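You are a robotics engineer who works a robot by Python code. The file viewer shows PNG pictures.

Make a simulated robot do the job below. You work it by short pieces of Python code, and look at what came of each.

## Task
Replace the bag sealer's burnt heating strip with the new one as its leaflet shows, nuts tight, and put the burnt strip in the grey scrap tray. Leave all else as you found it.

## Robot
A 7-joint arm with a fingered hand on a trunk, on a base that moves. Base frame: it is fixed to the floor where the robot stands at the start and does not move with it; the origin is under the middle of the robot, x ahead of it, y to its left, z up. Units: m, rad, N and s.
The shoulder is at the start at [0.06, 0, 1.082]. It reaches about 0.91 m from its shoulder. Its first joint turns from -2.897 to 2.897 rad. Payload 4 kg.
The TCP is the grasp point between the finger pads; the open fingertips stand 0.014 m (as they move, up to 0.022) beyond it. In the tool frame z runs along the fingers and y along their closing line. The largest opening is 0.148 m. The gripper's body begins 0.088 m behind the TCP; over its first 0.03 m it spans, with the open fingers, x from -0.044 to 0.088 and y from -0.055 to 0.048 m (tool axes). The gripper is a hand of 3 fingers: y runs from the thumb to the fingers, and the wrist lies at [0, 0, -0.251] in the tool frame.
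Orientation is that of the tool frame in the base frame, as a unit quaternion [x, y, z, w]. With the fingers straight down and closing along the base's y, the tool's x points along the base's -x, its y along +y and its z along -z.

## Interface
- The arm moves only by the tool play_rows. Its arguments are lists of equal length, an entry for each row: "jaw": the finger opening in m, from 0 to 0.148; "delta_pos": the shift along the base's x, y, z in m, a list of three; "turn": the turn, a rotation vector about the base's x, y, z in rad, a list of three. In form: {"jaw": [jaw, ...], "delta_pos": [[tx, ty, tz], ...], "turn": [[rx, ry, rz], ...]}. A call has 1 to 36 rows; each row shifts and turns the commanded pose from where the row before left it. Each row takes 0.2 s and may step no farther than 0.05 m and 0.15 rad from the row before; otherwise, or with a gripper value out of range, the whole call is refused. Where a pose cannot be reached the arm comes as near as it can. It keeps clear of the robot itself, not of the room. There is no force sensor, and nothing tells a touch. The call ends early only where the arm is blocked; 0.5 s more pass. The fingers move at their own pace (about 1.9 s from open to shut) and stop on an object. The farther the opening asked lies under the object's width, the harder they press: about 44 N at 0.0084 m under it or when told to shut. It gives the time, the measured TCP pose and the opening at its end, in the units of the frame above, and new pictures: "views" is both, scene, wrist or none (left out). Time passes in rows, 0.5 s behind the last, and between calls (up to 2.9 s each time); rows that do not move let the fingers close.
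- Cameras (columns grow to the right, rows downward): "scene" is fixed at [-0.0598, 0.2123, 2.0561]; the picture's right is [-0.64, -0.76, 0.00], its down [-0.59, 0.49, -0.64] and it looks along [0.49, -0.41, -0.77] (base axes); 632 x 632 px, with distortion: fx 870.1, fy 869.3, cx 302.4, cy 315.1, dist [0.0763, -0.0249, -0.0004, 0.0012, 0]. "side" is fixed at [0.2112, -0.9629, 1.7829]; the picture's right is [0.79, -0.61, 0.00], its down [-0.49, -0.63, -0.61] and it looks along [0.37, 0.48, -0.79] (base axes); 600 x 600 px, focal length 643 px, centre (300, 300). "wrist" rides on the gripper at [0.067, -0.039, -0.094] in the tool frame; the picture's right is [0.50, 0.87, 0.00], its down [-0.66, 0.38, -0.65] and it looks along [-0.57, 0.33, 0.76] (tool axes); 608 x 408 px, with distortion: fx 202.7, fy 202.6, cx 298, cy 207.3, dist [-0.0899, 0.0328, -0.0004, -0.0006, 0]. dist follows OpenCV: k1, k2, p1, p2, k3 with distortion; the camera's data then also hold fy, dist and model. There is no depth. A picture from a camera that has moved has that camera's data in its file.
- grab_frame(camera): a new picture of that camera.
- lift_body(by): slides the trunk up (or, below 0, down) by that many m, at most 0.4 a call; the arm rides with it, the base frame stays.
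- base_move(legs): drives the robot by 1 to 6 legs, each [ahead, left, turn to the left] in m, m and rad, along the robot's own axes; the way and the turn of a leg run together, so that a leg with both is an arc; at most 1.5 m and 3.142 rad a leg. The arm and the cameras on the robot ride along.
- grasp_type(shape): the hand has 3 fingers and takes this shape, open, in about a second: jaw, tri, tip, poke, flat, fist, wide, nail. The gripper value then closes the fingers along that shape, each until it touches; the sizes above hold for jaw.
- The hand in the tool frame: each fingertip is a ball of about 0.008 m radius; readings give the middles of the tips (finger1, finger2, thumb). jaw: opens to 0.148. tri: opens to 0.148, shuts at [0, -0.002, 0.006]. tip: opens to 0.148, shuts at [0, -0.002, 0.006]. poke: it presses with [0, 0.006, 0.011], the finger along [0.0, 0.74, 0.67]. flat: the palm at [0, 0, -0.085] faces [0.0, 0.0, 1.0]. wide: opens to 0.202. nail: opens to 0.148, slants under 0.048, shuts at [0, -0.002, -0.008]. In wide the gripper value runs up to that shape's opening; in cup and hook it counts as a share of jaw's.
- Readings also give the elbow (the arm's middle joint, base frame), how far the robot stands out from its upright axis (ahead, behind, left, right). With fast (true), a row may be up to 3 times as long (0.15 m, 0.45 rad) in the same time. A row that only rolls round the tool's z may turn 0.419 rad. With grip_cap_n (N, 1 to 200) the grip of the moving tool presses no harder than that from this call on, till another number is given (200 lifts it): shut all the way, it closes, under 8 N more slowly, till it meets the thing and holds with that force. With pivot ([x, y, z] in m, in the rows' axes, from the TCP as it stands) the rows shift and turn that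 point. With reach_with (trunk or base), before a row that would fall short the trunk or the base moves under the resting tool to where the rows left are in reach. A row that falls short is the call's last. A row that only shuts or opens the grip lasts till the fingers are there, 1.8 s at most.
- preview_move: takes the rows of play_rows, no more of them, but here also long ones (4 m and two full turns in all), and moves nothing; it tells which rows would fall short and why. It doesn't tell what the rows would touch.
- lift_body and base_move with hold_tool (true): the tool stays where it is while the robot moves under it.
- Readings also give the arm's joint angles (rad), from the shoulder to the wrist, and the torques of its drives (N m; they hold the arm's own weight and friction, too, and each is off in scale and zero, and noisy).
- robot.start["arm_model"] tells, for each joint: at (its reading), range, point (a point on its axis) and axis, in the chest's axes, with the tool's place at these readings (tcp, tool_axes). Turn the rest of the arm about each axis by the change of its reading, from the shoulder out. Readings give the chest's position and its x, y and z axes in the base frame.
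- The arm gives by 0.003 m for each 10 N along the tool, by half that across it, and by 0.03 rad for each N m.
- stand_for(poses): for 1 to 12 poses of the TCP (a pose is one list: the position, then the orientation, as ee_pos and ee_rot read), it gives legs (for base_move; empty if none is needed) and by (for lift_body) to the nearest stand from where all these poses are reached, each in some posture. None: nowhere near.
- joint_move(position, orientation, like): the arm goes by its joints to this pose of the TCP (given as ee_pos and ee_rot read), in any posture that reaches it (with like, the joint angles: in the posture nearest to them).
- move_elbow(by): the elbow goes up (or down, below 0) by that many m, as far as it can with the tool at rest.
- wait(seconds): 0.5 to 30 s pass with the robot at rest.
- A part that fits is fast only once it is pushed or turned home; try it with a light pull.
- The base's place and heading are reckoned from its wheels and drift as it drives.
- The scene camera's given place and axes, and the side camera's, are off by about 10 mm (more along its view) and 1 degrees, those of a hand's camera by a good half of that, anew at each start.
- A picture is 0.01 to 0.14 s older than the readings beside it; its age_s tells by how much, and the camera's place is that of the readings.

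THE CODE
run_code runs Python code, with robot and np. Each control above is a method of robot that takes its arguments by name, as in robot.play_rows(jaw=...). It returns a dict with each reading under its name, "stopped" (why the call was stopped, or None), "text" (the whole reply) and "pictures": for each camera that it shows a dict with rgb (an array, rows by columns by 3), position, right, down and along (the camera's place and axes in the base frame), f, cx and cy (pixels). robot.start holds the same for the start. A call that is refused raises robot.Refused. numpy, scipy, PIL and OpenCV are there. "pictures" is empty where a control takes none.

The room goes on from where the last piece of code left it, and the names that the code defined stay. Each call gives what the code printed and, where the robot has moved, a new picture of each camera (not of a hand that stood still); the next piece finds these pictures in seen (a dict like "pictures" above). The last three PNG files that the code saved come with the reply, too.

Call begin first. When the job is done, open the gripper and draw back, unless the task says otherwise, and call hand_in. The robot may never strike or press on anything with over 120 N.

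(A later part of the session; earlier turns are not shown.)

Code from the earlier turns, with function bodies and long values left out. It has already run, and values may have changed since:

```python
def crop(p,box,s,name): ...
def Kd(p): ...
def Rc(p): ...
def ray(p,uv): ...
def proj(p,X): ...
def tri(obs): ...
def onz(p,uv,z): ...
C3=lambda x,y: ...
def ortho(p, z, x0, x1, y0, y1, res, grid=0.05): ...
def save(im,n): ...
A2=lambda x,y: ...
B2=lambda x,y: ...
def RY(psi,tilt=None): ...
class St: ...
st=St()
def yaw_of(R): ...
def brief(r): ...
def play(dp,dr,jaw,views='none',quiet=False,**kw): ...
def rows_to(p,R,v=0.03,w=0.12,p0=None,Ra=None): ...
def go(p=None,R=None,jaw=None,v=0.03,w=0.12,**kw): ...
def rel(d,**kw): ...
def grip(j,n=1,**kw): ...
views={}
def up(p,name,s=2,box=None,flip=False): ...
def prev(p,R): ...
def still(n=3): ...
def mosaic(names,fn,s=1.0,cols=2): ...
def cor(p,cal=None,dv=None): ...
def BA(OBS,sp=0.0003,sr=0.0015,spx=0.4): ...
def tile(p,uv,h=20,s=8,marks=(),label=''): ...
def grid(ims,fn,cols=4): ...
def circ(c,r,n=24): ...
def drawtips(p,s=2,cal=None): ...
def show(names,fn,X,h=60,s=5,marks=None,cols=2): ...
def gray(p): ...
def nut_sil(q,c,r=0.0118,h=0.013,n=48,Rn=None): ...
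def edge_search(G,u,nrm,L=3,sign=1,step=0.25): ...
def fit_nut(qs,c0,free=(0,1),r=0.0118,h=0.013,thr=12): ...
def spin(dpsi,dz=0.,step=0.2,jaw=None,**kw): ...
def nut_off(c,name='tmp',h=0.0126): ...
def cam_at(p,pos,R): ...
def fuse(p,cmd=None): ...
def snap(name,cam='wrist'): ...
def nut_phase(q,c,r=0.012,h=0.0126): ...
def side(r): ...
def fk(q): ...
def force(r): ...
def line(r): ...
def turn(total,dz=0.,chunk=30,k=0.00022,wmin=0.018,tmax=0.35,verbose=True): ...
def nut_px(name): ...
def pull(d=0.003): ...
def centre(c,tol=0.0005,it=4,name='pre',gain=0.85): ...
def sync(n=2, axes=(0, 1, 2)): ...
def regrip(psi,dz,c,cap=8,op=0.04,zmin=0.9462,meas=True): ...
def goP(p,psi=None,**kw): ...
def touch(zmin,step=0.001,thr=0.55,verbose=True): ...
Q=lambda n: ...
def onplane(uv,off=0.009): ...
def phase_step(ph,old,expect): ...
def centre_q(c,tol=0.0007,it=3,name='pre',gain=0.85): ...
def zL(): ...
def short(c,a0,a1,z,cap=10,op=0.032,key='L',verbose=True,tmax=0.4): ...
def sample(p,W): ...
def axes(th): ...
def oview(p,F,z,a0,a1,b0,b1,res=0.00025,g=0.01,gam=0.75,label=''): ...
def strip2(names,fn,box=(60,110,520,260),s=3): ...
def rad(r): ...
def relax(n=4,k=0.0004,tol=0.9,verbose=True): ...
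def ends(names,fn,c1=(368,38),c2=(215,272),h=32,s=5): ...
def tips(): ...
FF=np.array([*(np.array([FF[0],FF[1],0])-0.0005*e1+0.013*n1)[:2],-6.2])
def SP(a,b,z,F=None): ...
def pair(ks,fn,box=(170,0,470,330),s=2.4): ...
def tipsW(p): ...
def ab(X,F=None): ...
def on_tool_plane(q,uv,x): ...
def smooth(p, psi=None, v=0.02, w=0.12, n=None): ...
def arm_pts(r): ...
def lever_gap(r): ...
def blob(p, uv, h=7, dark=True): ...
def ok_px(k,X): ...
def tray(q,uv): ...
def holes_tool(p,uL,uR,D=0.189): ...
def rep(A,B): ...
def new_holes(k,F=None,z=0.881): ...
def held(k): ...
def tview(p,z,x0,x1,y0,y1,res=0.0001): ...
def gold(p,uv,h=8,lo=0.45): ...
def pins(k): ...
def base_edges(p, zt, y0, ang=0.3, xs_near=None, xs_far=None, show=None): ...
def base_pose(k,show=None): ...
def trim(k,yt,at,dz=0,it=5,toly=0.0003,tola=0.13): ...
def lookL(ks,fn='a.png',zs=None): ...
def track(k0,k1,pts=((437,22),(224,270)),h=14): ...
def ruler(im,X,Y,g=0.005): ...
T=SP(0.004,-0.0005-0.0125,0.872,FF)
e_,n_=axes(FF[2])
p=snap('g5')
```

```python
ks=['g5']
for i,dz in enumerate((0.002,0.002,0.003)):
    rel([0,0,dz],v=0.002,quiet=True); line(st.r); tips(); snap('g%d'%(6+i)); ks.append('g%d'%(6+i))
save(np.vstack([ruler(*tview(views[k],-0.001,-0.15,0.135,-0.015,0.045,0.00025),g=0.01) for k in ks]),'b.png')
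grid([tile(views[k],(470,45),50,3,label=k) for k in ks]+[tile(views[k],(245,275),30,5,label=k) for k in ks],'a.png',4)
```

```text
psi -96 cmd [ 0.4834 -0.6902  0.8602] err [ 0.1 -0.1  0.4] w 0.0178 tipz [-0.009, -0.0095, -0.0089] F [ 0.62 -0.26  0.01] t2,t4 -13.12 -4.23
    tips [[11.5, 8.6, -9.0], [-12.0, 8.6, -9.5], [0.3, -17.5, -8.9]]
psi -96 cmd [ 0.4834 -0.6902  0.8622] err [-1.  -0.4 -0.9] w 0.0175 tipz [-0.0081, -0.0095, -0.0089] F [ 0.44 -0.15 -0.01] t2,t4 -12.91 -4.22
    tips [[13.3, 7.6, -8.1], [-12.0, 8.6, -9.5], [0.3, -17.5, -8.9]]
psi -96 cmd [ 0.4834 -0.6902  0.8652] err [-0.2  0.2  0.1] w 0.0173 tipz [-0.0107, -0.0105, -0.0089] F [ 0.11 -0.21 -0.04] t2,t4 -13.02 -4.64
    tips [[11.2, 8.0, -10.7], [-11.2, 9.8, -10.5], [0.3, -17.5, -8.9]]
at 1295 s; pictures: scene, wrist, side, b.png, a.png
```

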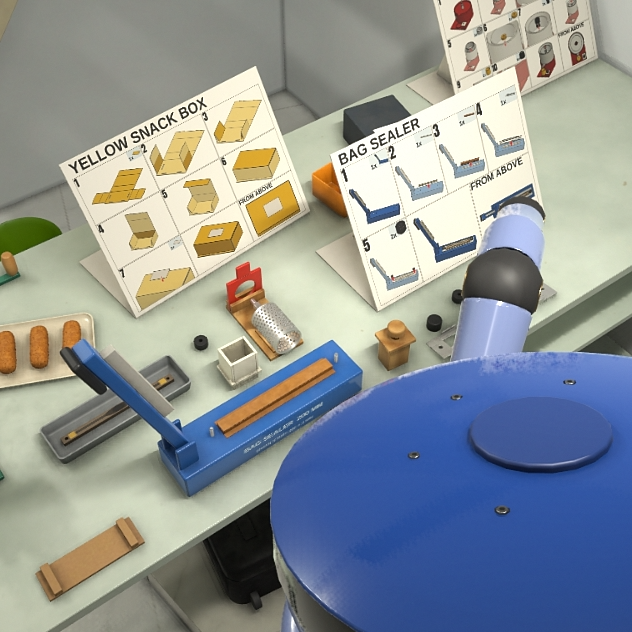

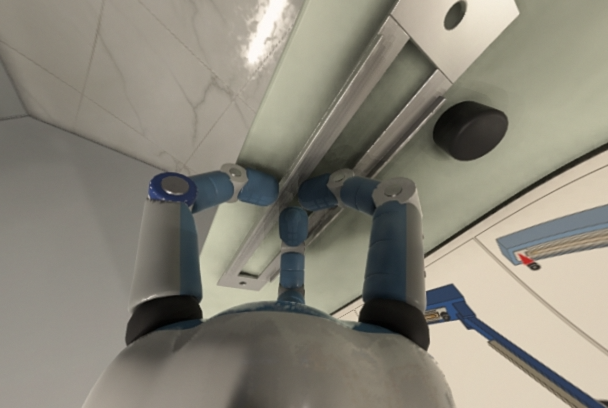

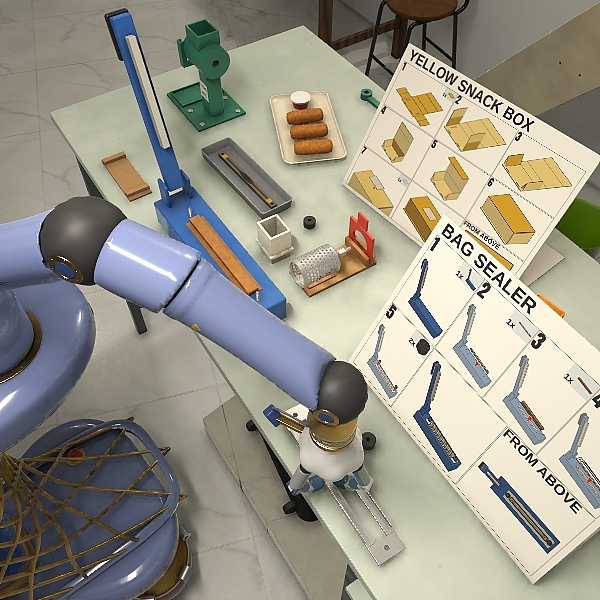

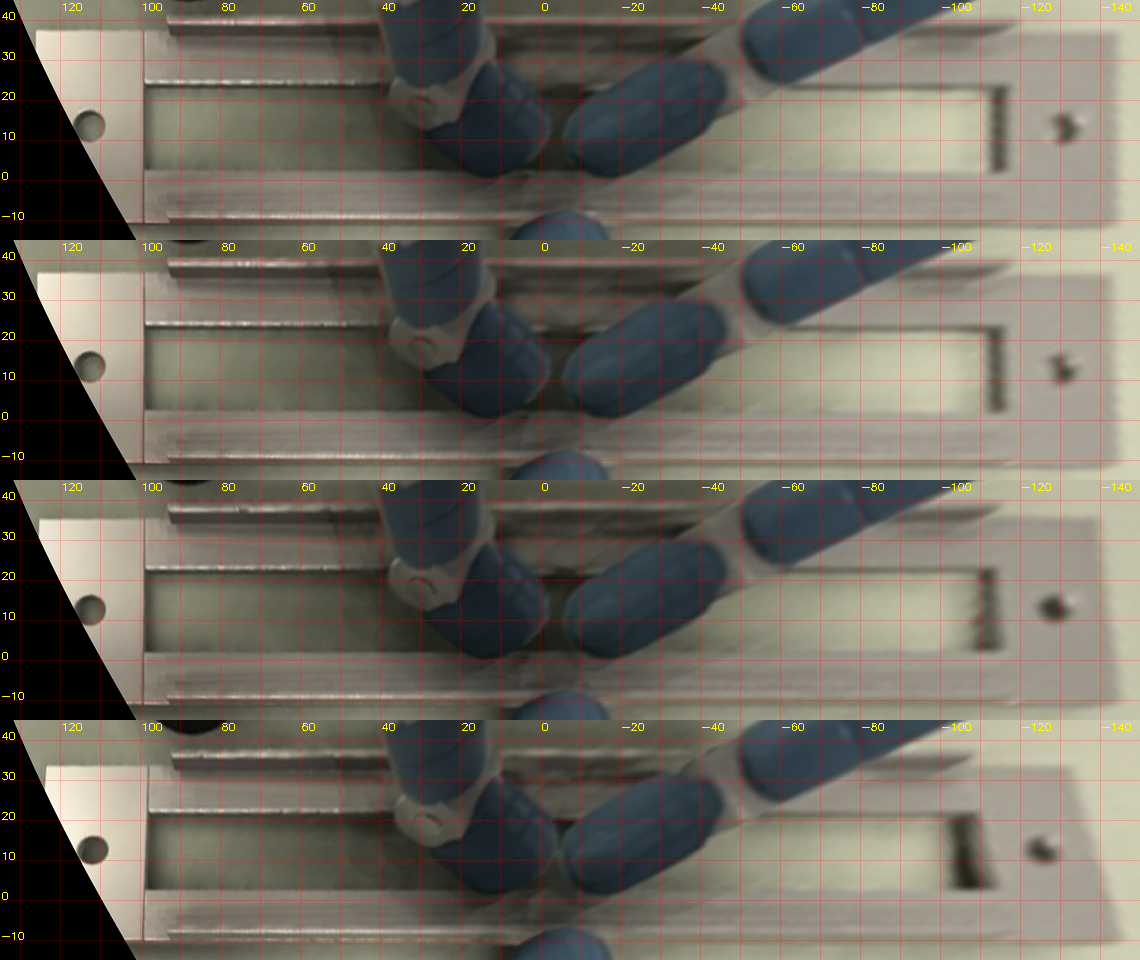

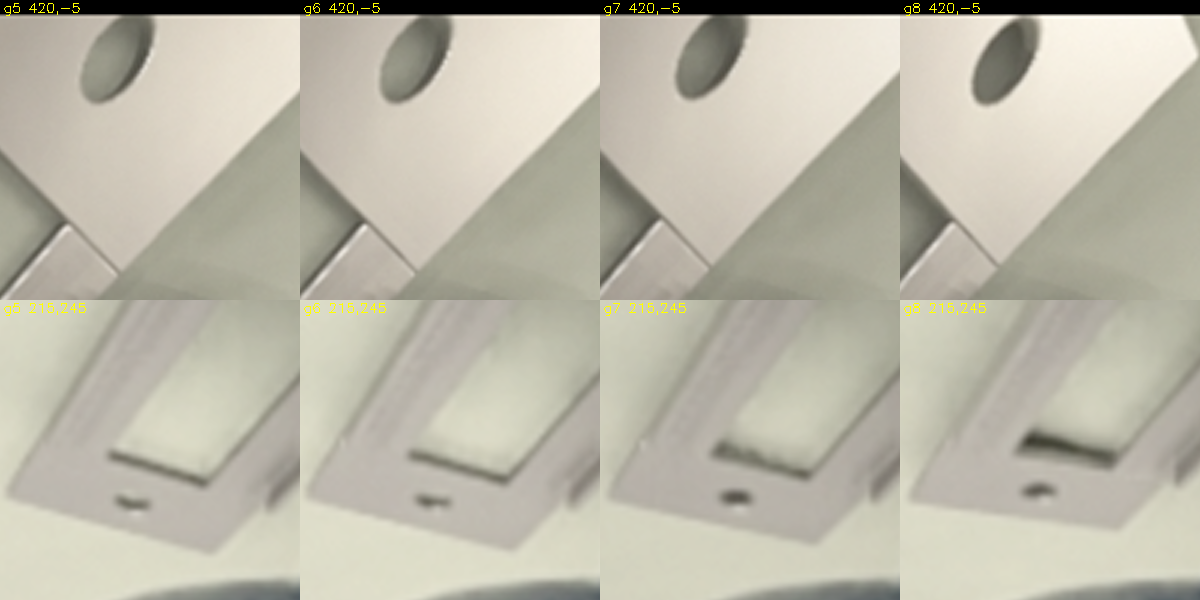

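```python
ks=['g8']
for i,dz in enumerate((0.003,0.003,0.003)):
    rel([0,0,dz],v=0.002,quiet=True); line(st.r); tips(); snap('g%d'%(9+i)); ks.append('g%d'%(9+i))
save(np.vstack([ruler(*tview(views[k],-0.001,-0.15,0.135,-0.015,0.045,0.00025),g=0.01) for k in ks]),'b.png')
grid([tile(views[k],(470,45),50,3,label=k) for k in ks]+[tile(views[k],(245,275),30,5,label=k) for k in ks],'a.png',4)
```

```text
psi -96 cmd [ 0.4834 -0.6902  0.8682] err [-0.1 -1.7  0.7] w 0.012 tipz [-0.01, -0.0104, -0.0088] F [ 0.06 -0.1   0.  ] t2,t4 -12.64 -4.32
    tips [[10.1, 6.1, -10.0], [-9.9, 4.8, -10.4], [0.0, -13.2, -8.8]]
psi -96 cmd [ 0.4834 -0.6902  0.8712] err [-0.6 -1.6 -0.3] w 0.0079 tipz [-0.0091, -0.0083, -0.0086] F [-0.02 -0.33 -0.04] t2,t4 -12.78 -4.48
    tips [[8.4, 5.1, -9.1], [-8.3, 4.9, -8.3], [0.0, -11.8, -8.6]]
psi -96 cmd [ 0.4834 -0.6902  0.8742] err [ 0.3 -1.1  1.4] w 0.0085 tipz [-0.0082, -0.0082, -0.0093] F [ 0.22 -0.14  0.01] t2,t4 -12.96 -4.56
    tips [[9.2, 5.3, -8.2], [-9.6, 5.7, -8.2], [0.1, -10.9, -9.3]]
at 1297 s; pictures: scene, wrist, side, b.png, a.png
```

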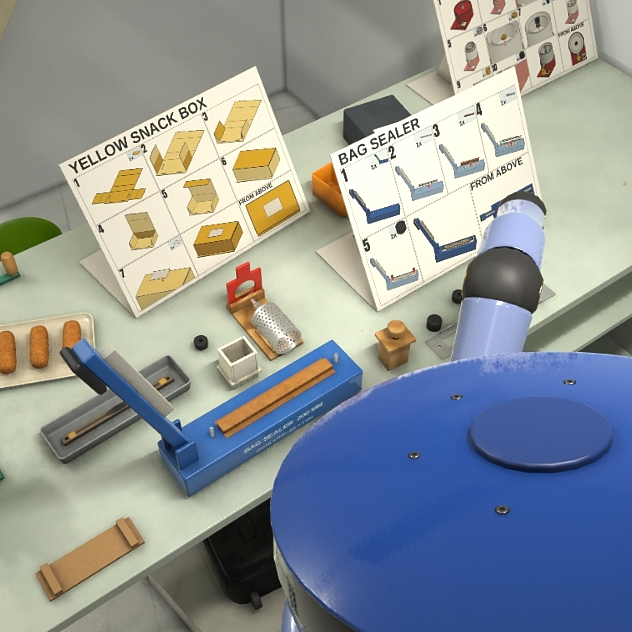

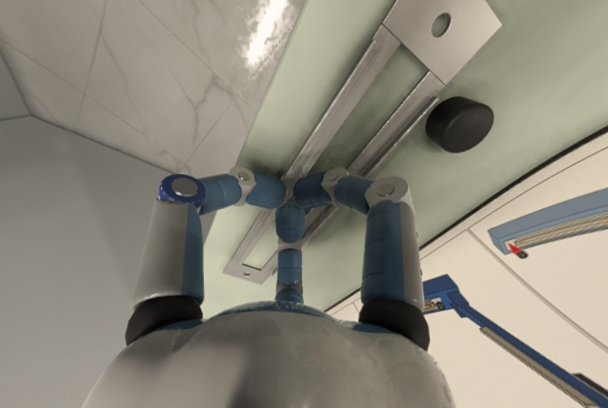

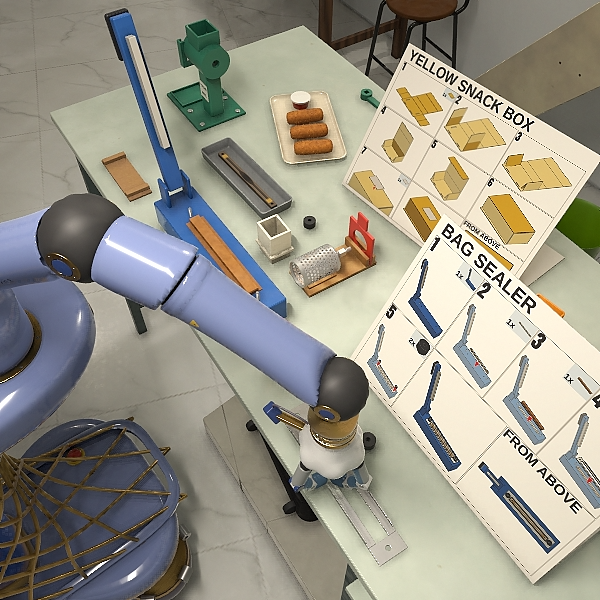

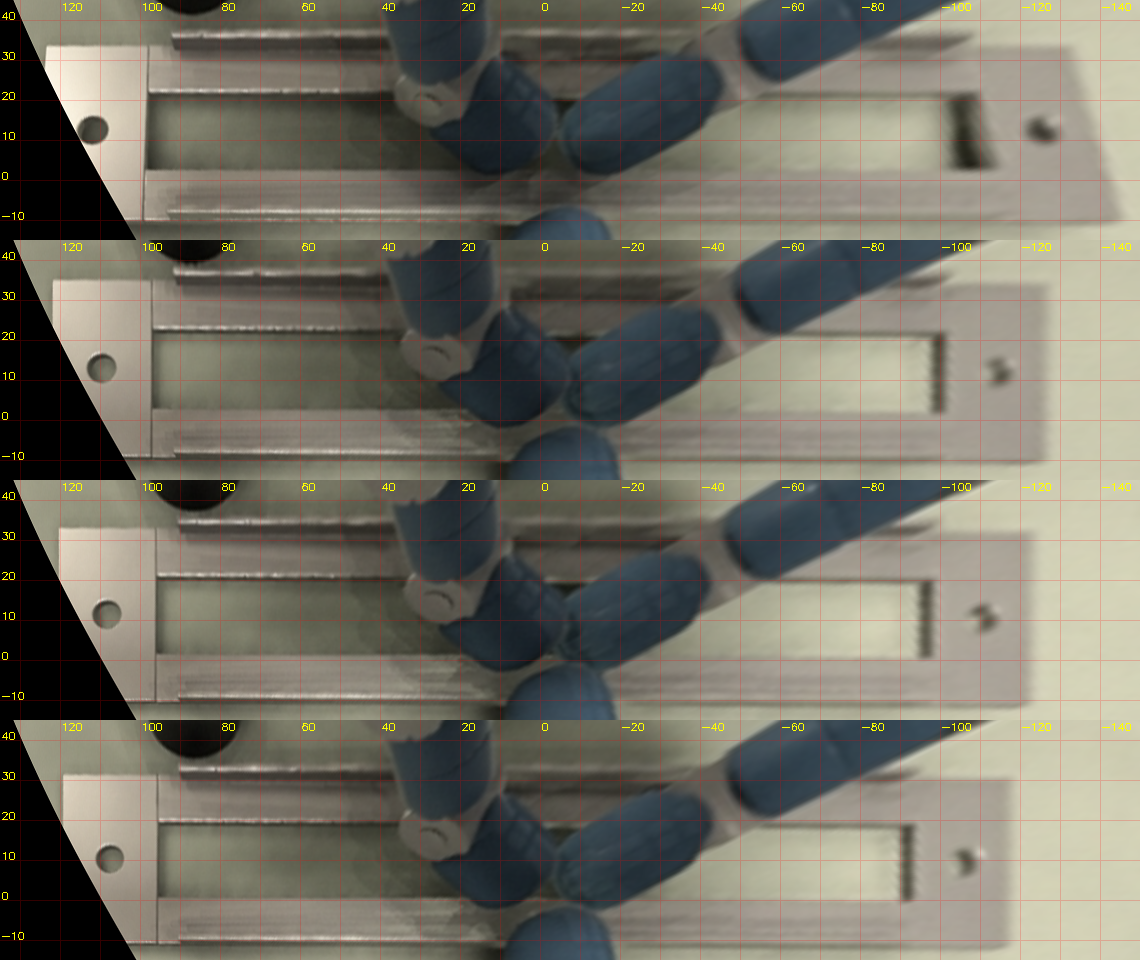

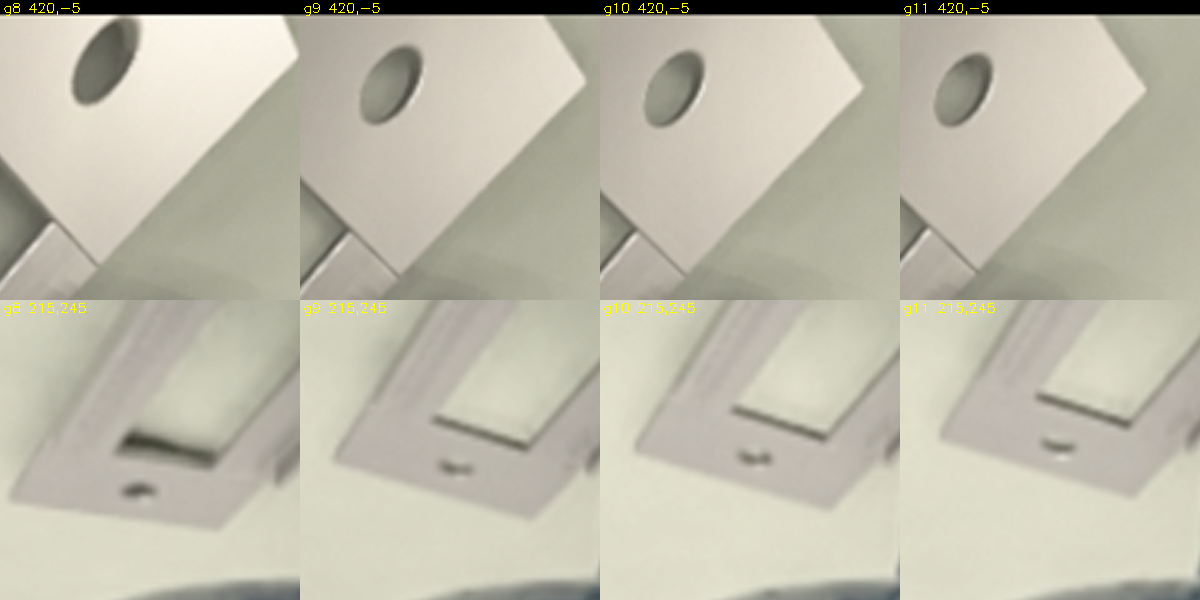

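```python
grip(0.028,1,quiet=True,grip_cap_n=20)
smooth([st.p[0],st.p[1],0.915],v=0.015)
r=robot.grasp_type(shape='jaw'); st.r=r; st.jaw=0.148
grip(0.082,1,quiet=True,grip_cap_n=20); print(sync(2))
smooth(SP(0.03,0.005,0.90,FF),v=0.015); print(sync(2)); snap('h1'); tips()
save(np.vstack([oview(cor(views[k]),FF,0.8605,-0.15,0.15,-0.045,0.065,0.00025,label=k) for k in ('h1','g11')]),'b.png')
```

```text
[ 0.0001  0.0003 -0.0009]
[-0.0011 -0.0002 -0.0002]
    tips [[41.8, 24.0, 6.0], [-42.7, 25.7, 5.8], [0.0, -49.4, 5.7]]
at 1305 s; pictures: scene, wrist, side, b.png
```

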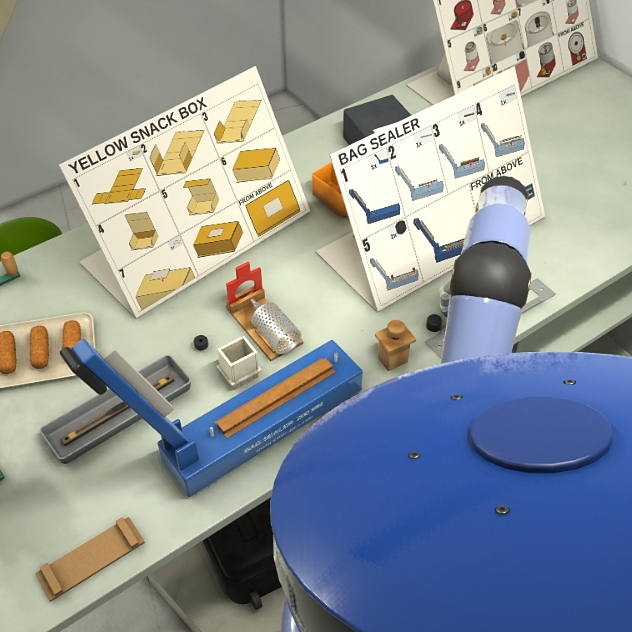

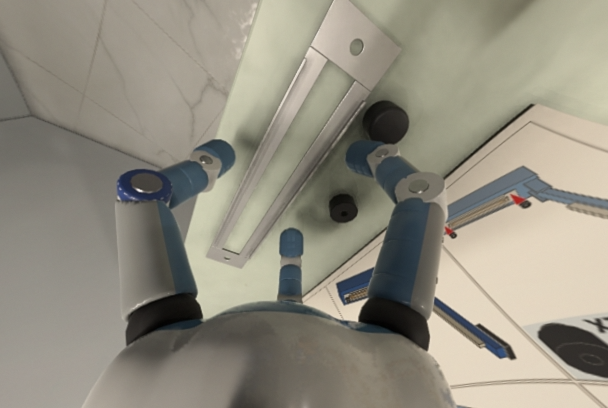

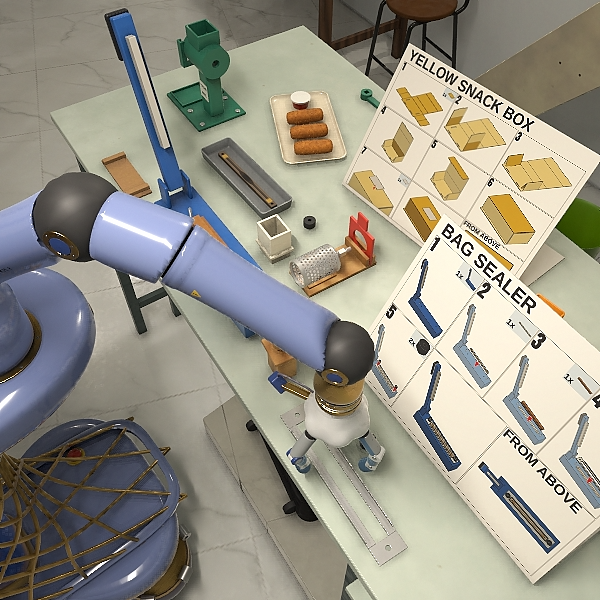

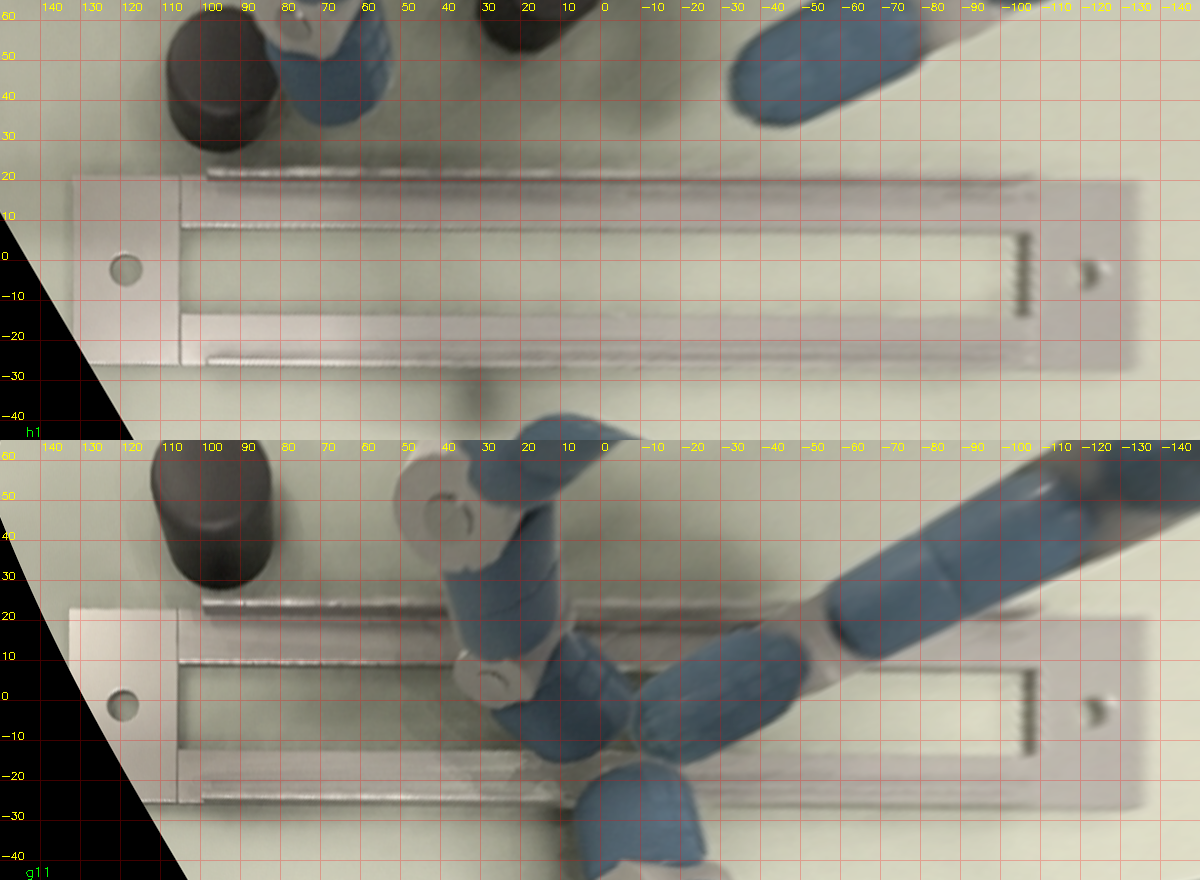

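```python
FF2=tuple(SP(-0.002,-0.0027,0,FF)[:2])+(-6.5,)
grip(0.078,1,quiet=True,grip_cap_n=6)
T=SP(0.007,0.0108,0.886,FF2); smooth(T,-96.5,v=0.008); print(sync(2)); go(T,quiet=True)
rel([0,0,-0.007],v=0.003,quiet=True); line(st.r); tips()
print(touch(0.870,step=0.001,thr=0.45)); tips(); p=snap('h2'); print((ab(tipsW(p),FF2)*1000).round(1))
rel([0,0,0.0003],quiet=True)
grip(0.059,1,quiet=True,grip_cap_n=6); line(st.r); tips()
for i in range(3):
    still(4); line(st.r); tips()
p=snap('h3'); print((ab(tipsW(p),FF2)*1000).round(1))
save(np.vstack([oview(cor(views[k]),FF2,0.8605,-0.15,0.15,-0.045,0.045,0.00025,label=k) for k in ('h2','h3')]),'b.png'); pair(['h2','h3'],'a.png',box=(180,90,420,300),s=3)
```

```text
[0.0001 0.0006 0.0015]
psi -96 cmd [ 0.5096 -0.6951  0.879 ] err [ 1.2 -0.6 -1.2] w 0.0774 tipz [0.006, 0.006, 0.0057] F [0.01 0.14 0.02] t2,t4 -13.35 -4.58
    tips [[41.2, 23.7, 6.0], [-40.1, 23.2, 6.0], [-0.5, -46.7, 5.7]]
psi -96 cmd [ 0.5096 -0.6951  0.878 ] err [ 1.2 -0.7 -0.4] w 0.0774 tipz [0.006, 0.006, 0.0057] F [0.09 0.06 0.01] t2,t4 -13.21 -4.49
psi -96 cmd [ 0.5096 -0.6951  0.877 ] err [-0.7 -0.8  1. ] w 0.0774 tipz [0.006, 0.006, 0.0057] F [ 0.29 -0.09  0.05] t2,t4 -13.05 -4.6
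psi -96 cmd [ 0.5096 -0.6951  0.876 ] err [-0.5 -0.8  1.7] w 0.0774 tipz [0.006, 0.006, 0.0057] F [-0.07  0.19 -0.  ] t2,t4 -13.03 -4.63
psi -96 cmd [ 0.5096 -0.6951  0.875 ] err [ 1.  -0.9  1.6] w 0.0774 tipz [0.006, 0.006, 0.0057] F [ 0.03  0.11 -0.  ] t2,t4 -13.24 -4.49
psi -96 cmd [ 0.5096 -0.6951  0.874 ] err [ 1.3 -1.6  0.6] w 0.0774 tipz [0.006, 0.006, 0.0057] F [0.28 0.05 0.04] t2,t4 -13.08 -3.92
psi -96 cmd [ 0.5096 -0.6951  0.873 ] err [ 1.3 -1.7  1.5] w 0.0774 tipz [0.006, 0.006, 0.0057] F [-0.38 -0.06 -0.06] t2,t4 -12.17 -3.81
True
    tips [[41.2, 23.7, 6.0], [-40.1, 23.2, 6.0], [-0.5, -46.7, 5.7]]
[[ 47.4  34.9 868.7]
 [-33.9  34.9 868.4]
 [  5.2 -35.2 868.8]]
psi -96 cmd [ 0.5096 -0.6951  0.8733] err [ 1.4 -1.8  0.8] w 0.0599 tipz [0.0046, 0.0051, 0.0063] F [ 0.65 -0.6   0.02] t2,t4 -11.7 -3.57
    tips [[28.5, 19.8, 4.6], [-29.3, 18.9, 5.1], [-0.2, -39.8, 6.3]]
psi -96 cmd [ 0.5096 -0.6951  0.8733] err [ 0.8 -1.4  0.5] w 0.06 tipz [0.0046, 0.005, 0.0063] F [ 0.33 -0.39  0.01] t2,t4 -11.73 -3.6
    tips [[28.5, 19.8, 4.6], [-28.0, 18.2, 5.0], [-0.2, -39.8, 6.3]]
psi -96 cmd [ 0.5096 -0.6951  0.8733] err [ 0.8 -1.4  0.4] w 0.0602 tipz [0.0046, 0.005, 0.0063] F [ 0.27 -0.34  0.02] t2,t4 -12.02 -3.7
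    tips [[28.5, 19.8, 4.6], [-28.0, 18.2, 5.0], [-0.2, -39.8, 6.3]]
psi -96 cmd [ 0.5096 -0.6951  0.8733] err [ 0.8 -1.4  0.4] w 0.0602 tipz [0.0046, 0.005, 0.0063] F [ 0.23 -0.36  0.04] t2,t4 -12.07 -3.64
    tips [[28.5, 19.8, 4.6], [-28.0, 18.2, 5.0], [-0.2, -39.8, 6.3]]
[[ 34.8  30.8 869.5]
 [-21.7  29.6 868.9]
 [  5.8 -28.6 867.7]]
at 1317 s; pictures: scene, wrist, side, b.png, a.png
```

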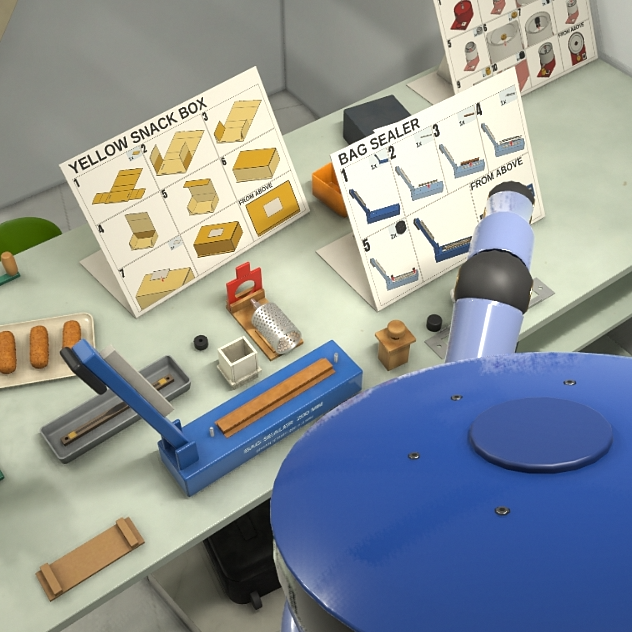

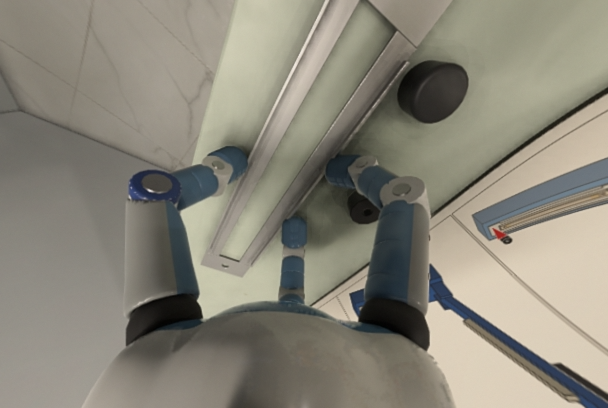

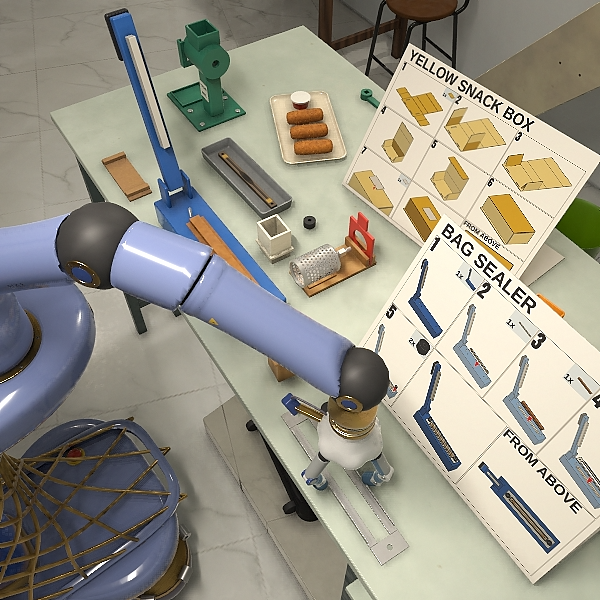

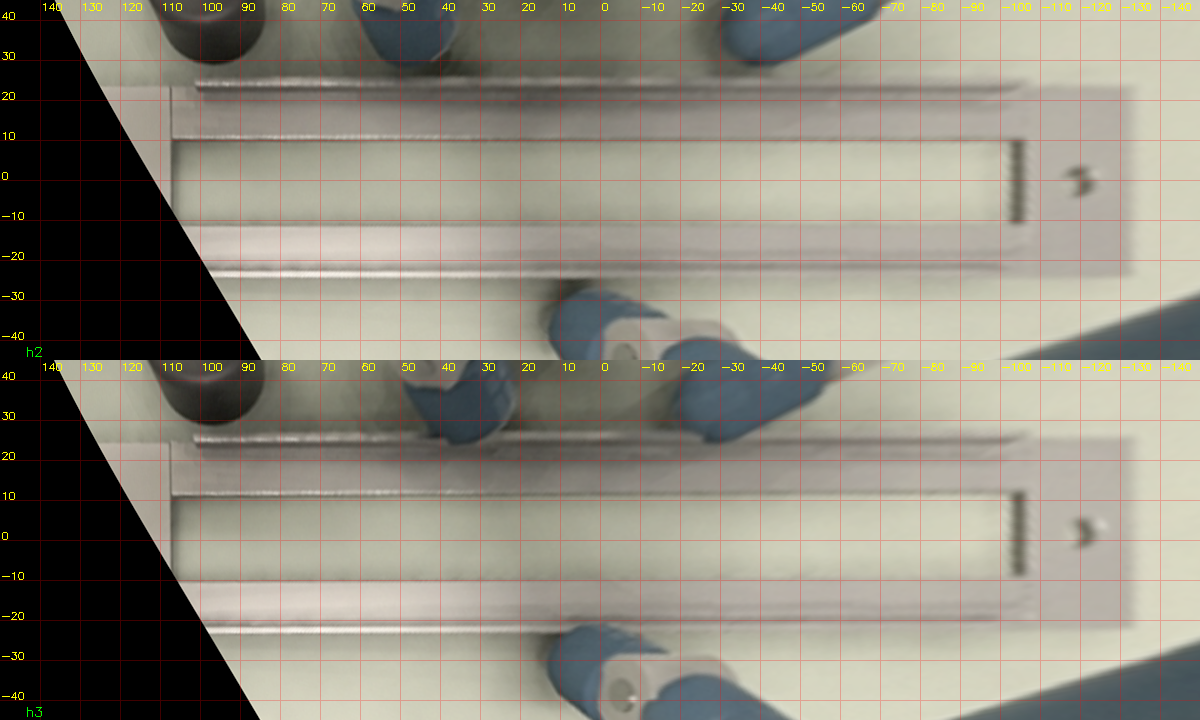

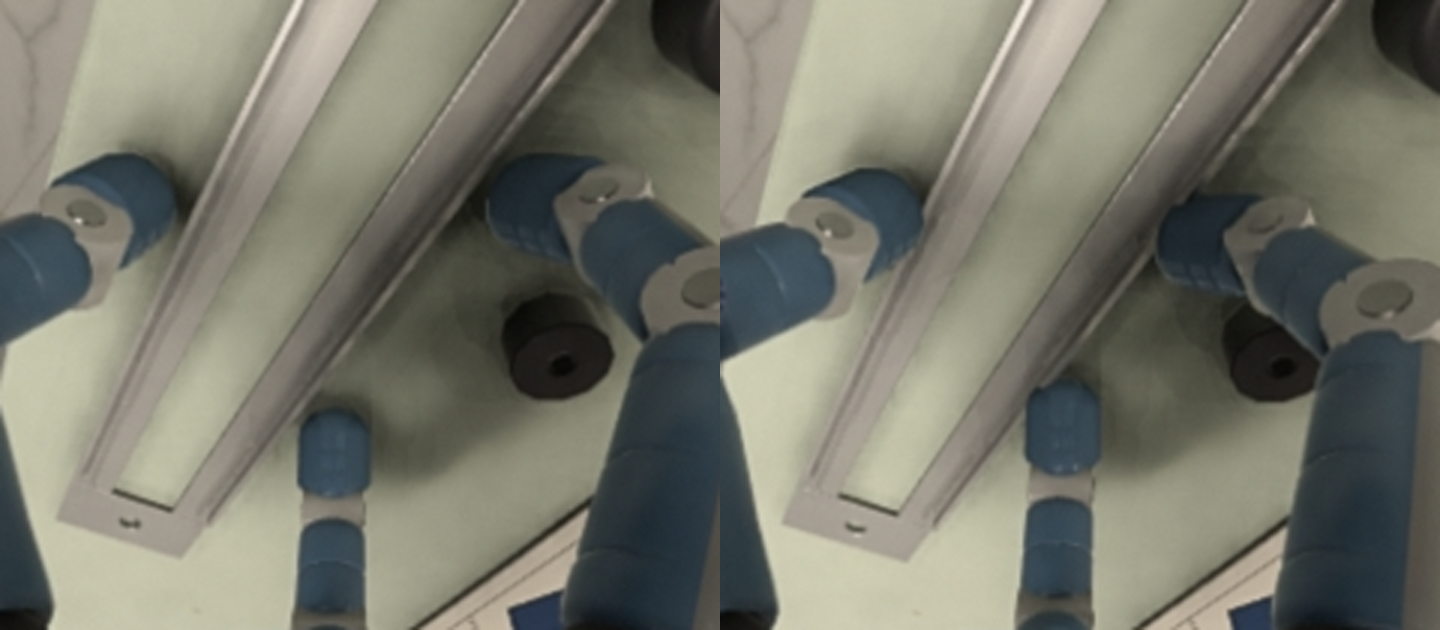

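```python
ks=['h3']
for i,dz in enumerate((0.002,0.002,0.003)):
    rel([0,0,dz],v=0.002,quiet=True); line(st.r); tips(); snap('h%d'%(4+i)); ks.append('h%d'%(4+i))
save(np.vstack([ruler(*tview(views[k],0.013,-0.15,0.135,-0.04,0.02,0.00025),g=0.01) for k in ks]),'b.png')
grid([tile(views[k],(400,45),40,4,label=k) for k in ks]+[tile(views[k],(228,258),32,5,label=k) for k in ks],'a.png',4)
```

```text
psi -96 cmd [ 0.5096 -0.6951  0.8753] err [-0.3 -1.7 -0.7] w 0.0601 tipz [0.004, 0.005, 0.0063] F [ 0.39 -0.72 -0.01] t2,t4 -13.33 -4.06
    tips [[27.3, 19.3, 4.0], [-28.0, 18.2, 5.0], [-0.2, -39.8, 6.3]]
psi -96 cmd [ 0.5096 -0.6951  0.8773] err [ 0.5 -0.1  1.4] w 0.0545 tipz [0.0046, 0.0049, 0.0054] F [ 0.75 -0.02  0.04] t2,t4 -11.6 -3.33
    tips [[26.0, 16.5, 4.6], [-26.1, 17.0, 4.9], [0.2, -34.2, 5.4]]
psi -96 cmd [ 0.5096 -0.6951  0.8803] err [ 0.9 -0.7  0.7] w 0.0564 tipz [0.0064, 0.0052, 0.0057] F [-0.23  0.04 -0.04] t2,t4 -13.34 -4.08
    tips [[31.5, 18.5, 6.4], [-31.4, 17.7, 5.2], [-0.9, -37.0, 5.7]]
at 1319 s; pictures: scene, wrist, side, b.png, a.png
```

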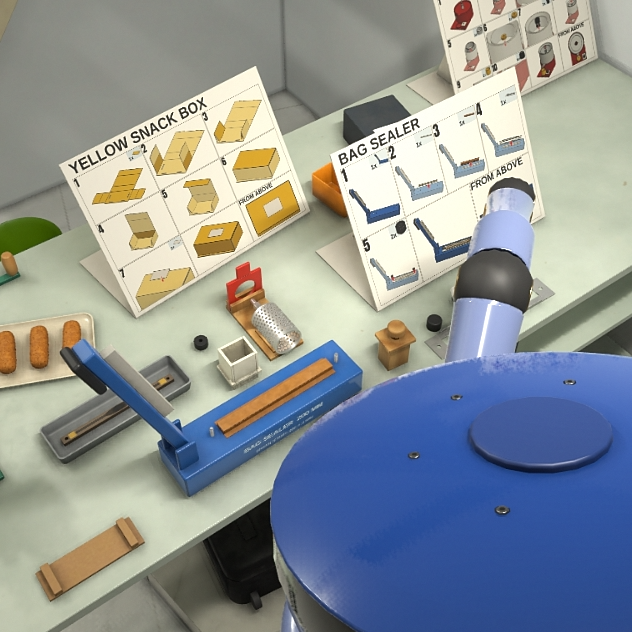

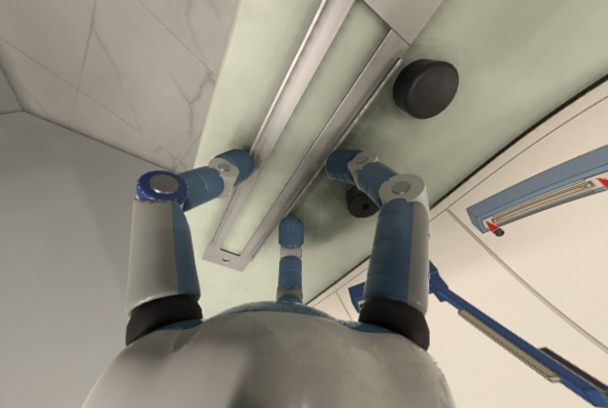

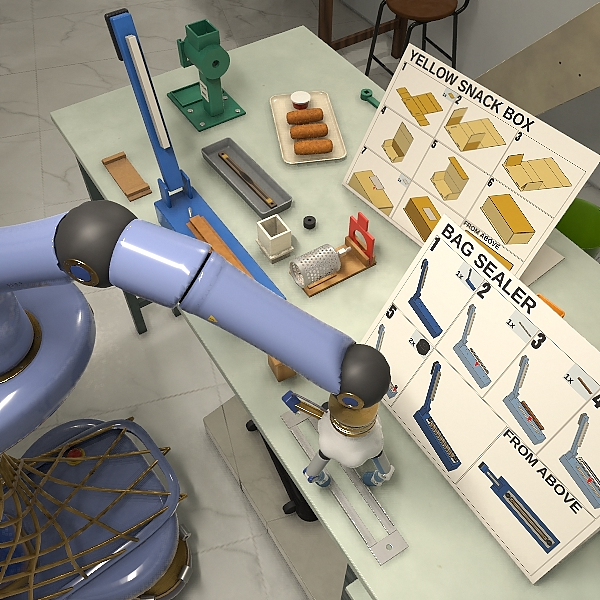

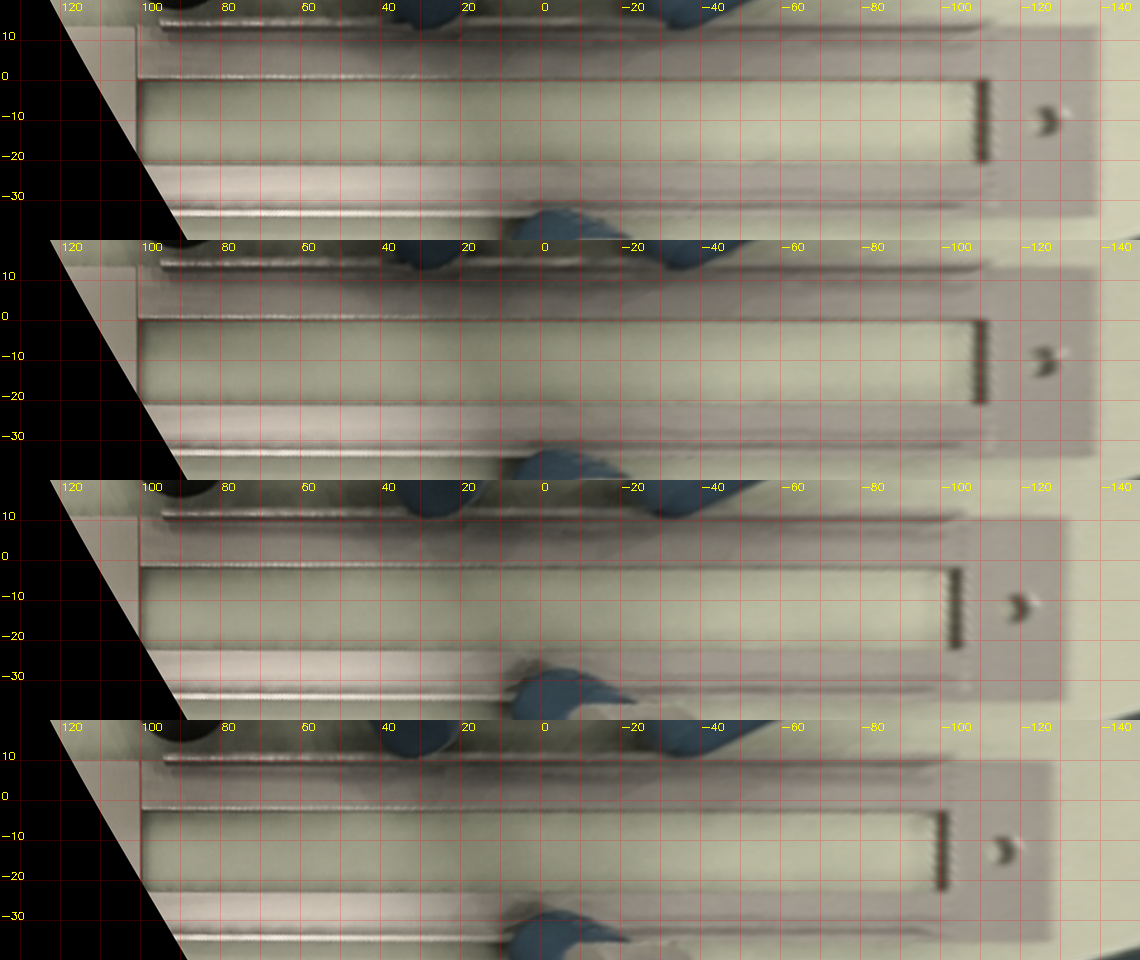

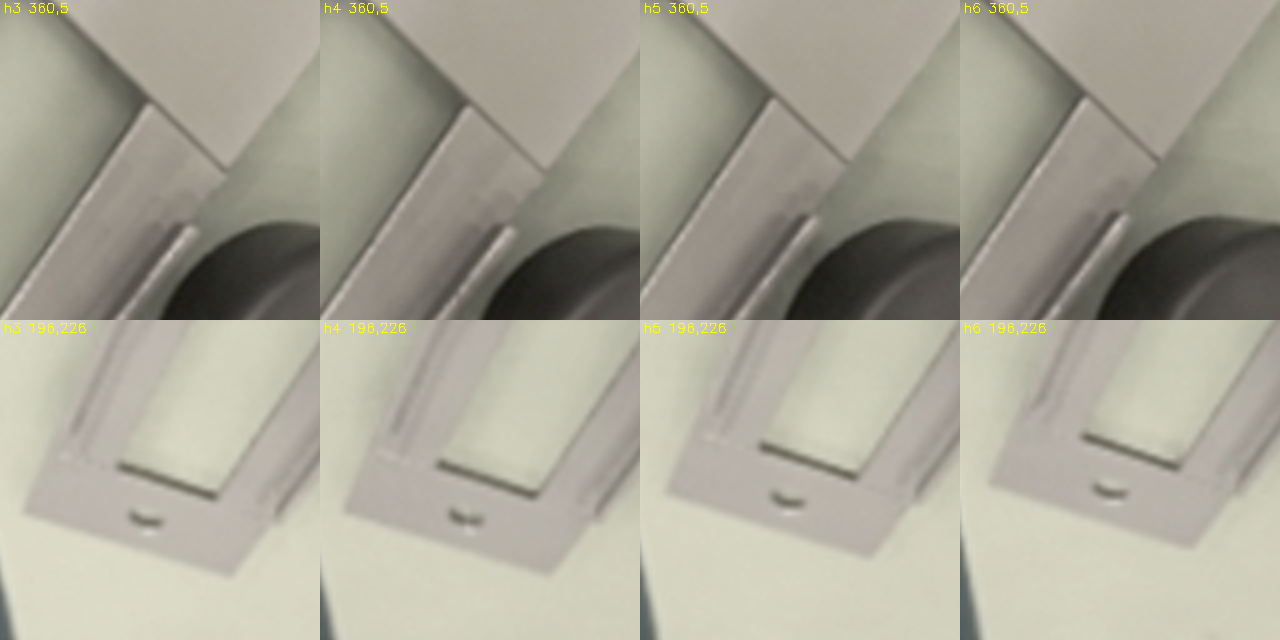

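```python
grip(0.08,1,quiet=True,grip_cap_n=20)
smooth([st.p[0],st.p[1],0.92],v=0.015)
r=robot.grasp_type(shape='nail'); st.r=r; st.jaw=0.148
grip(0.058,1,quiet=True,grip_cap_n=20)
smooth(SP(0.028,0.0,0.92,FF2),-6.5,v=0.02,w=0.14); print(st.r['joint angles']); print(sync(2))
smooth(SP(0.028,0.0,0.888,FF2),v=0.012); print(sync(2)); snap('i1'); tips()
save(np.vstack([oview(cor(views[k]),FF2,0.8605,-0.15,0.19,-0.06,0.09,0.0003,label=k) for k in ('i1','h6')]),'b.png')
```

```text
[1.159, 0.827, 0.316, 1.25, -0.264, 1.103, -2.279]
[ 0.0005 -0.0014 -0.0008]
[ 0.0003 -0.0003  0.0004]
    tips [[31.6, 17.5, -2.5], [-32.1, 18.2, -2.3], [-0.1, -37.5, -2.1]]
at 1331 s; pictures: scene, wrist, side, b.png
```

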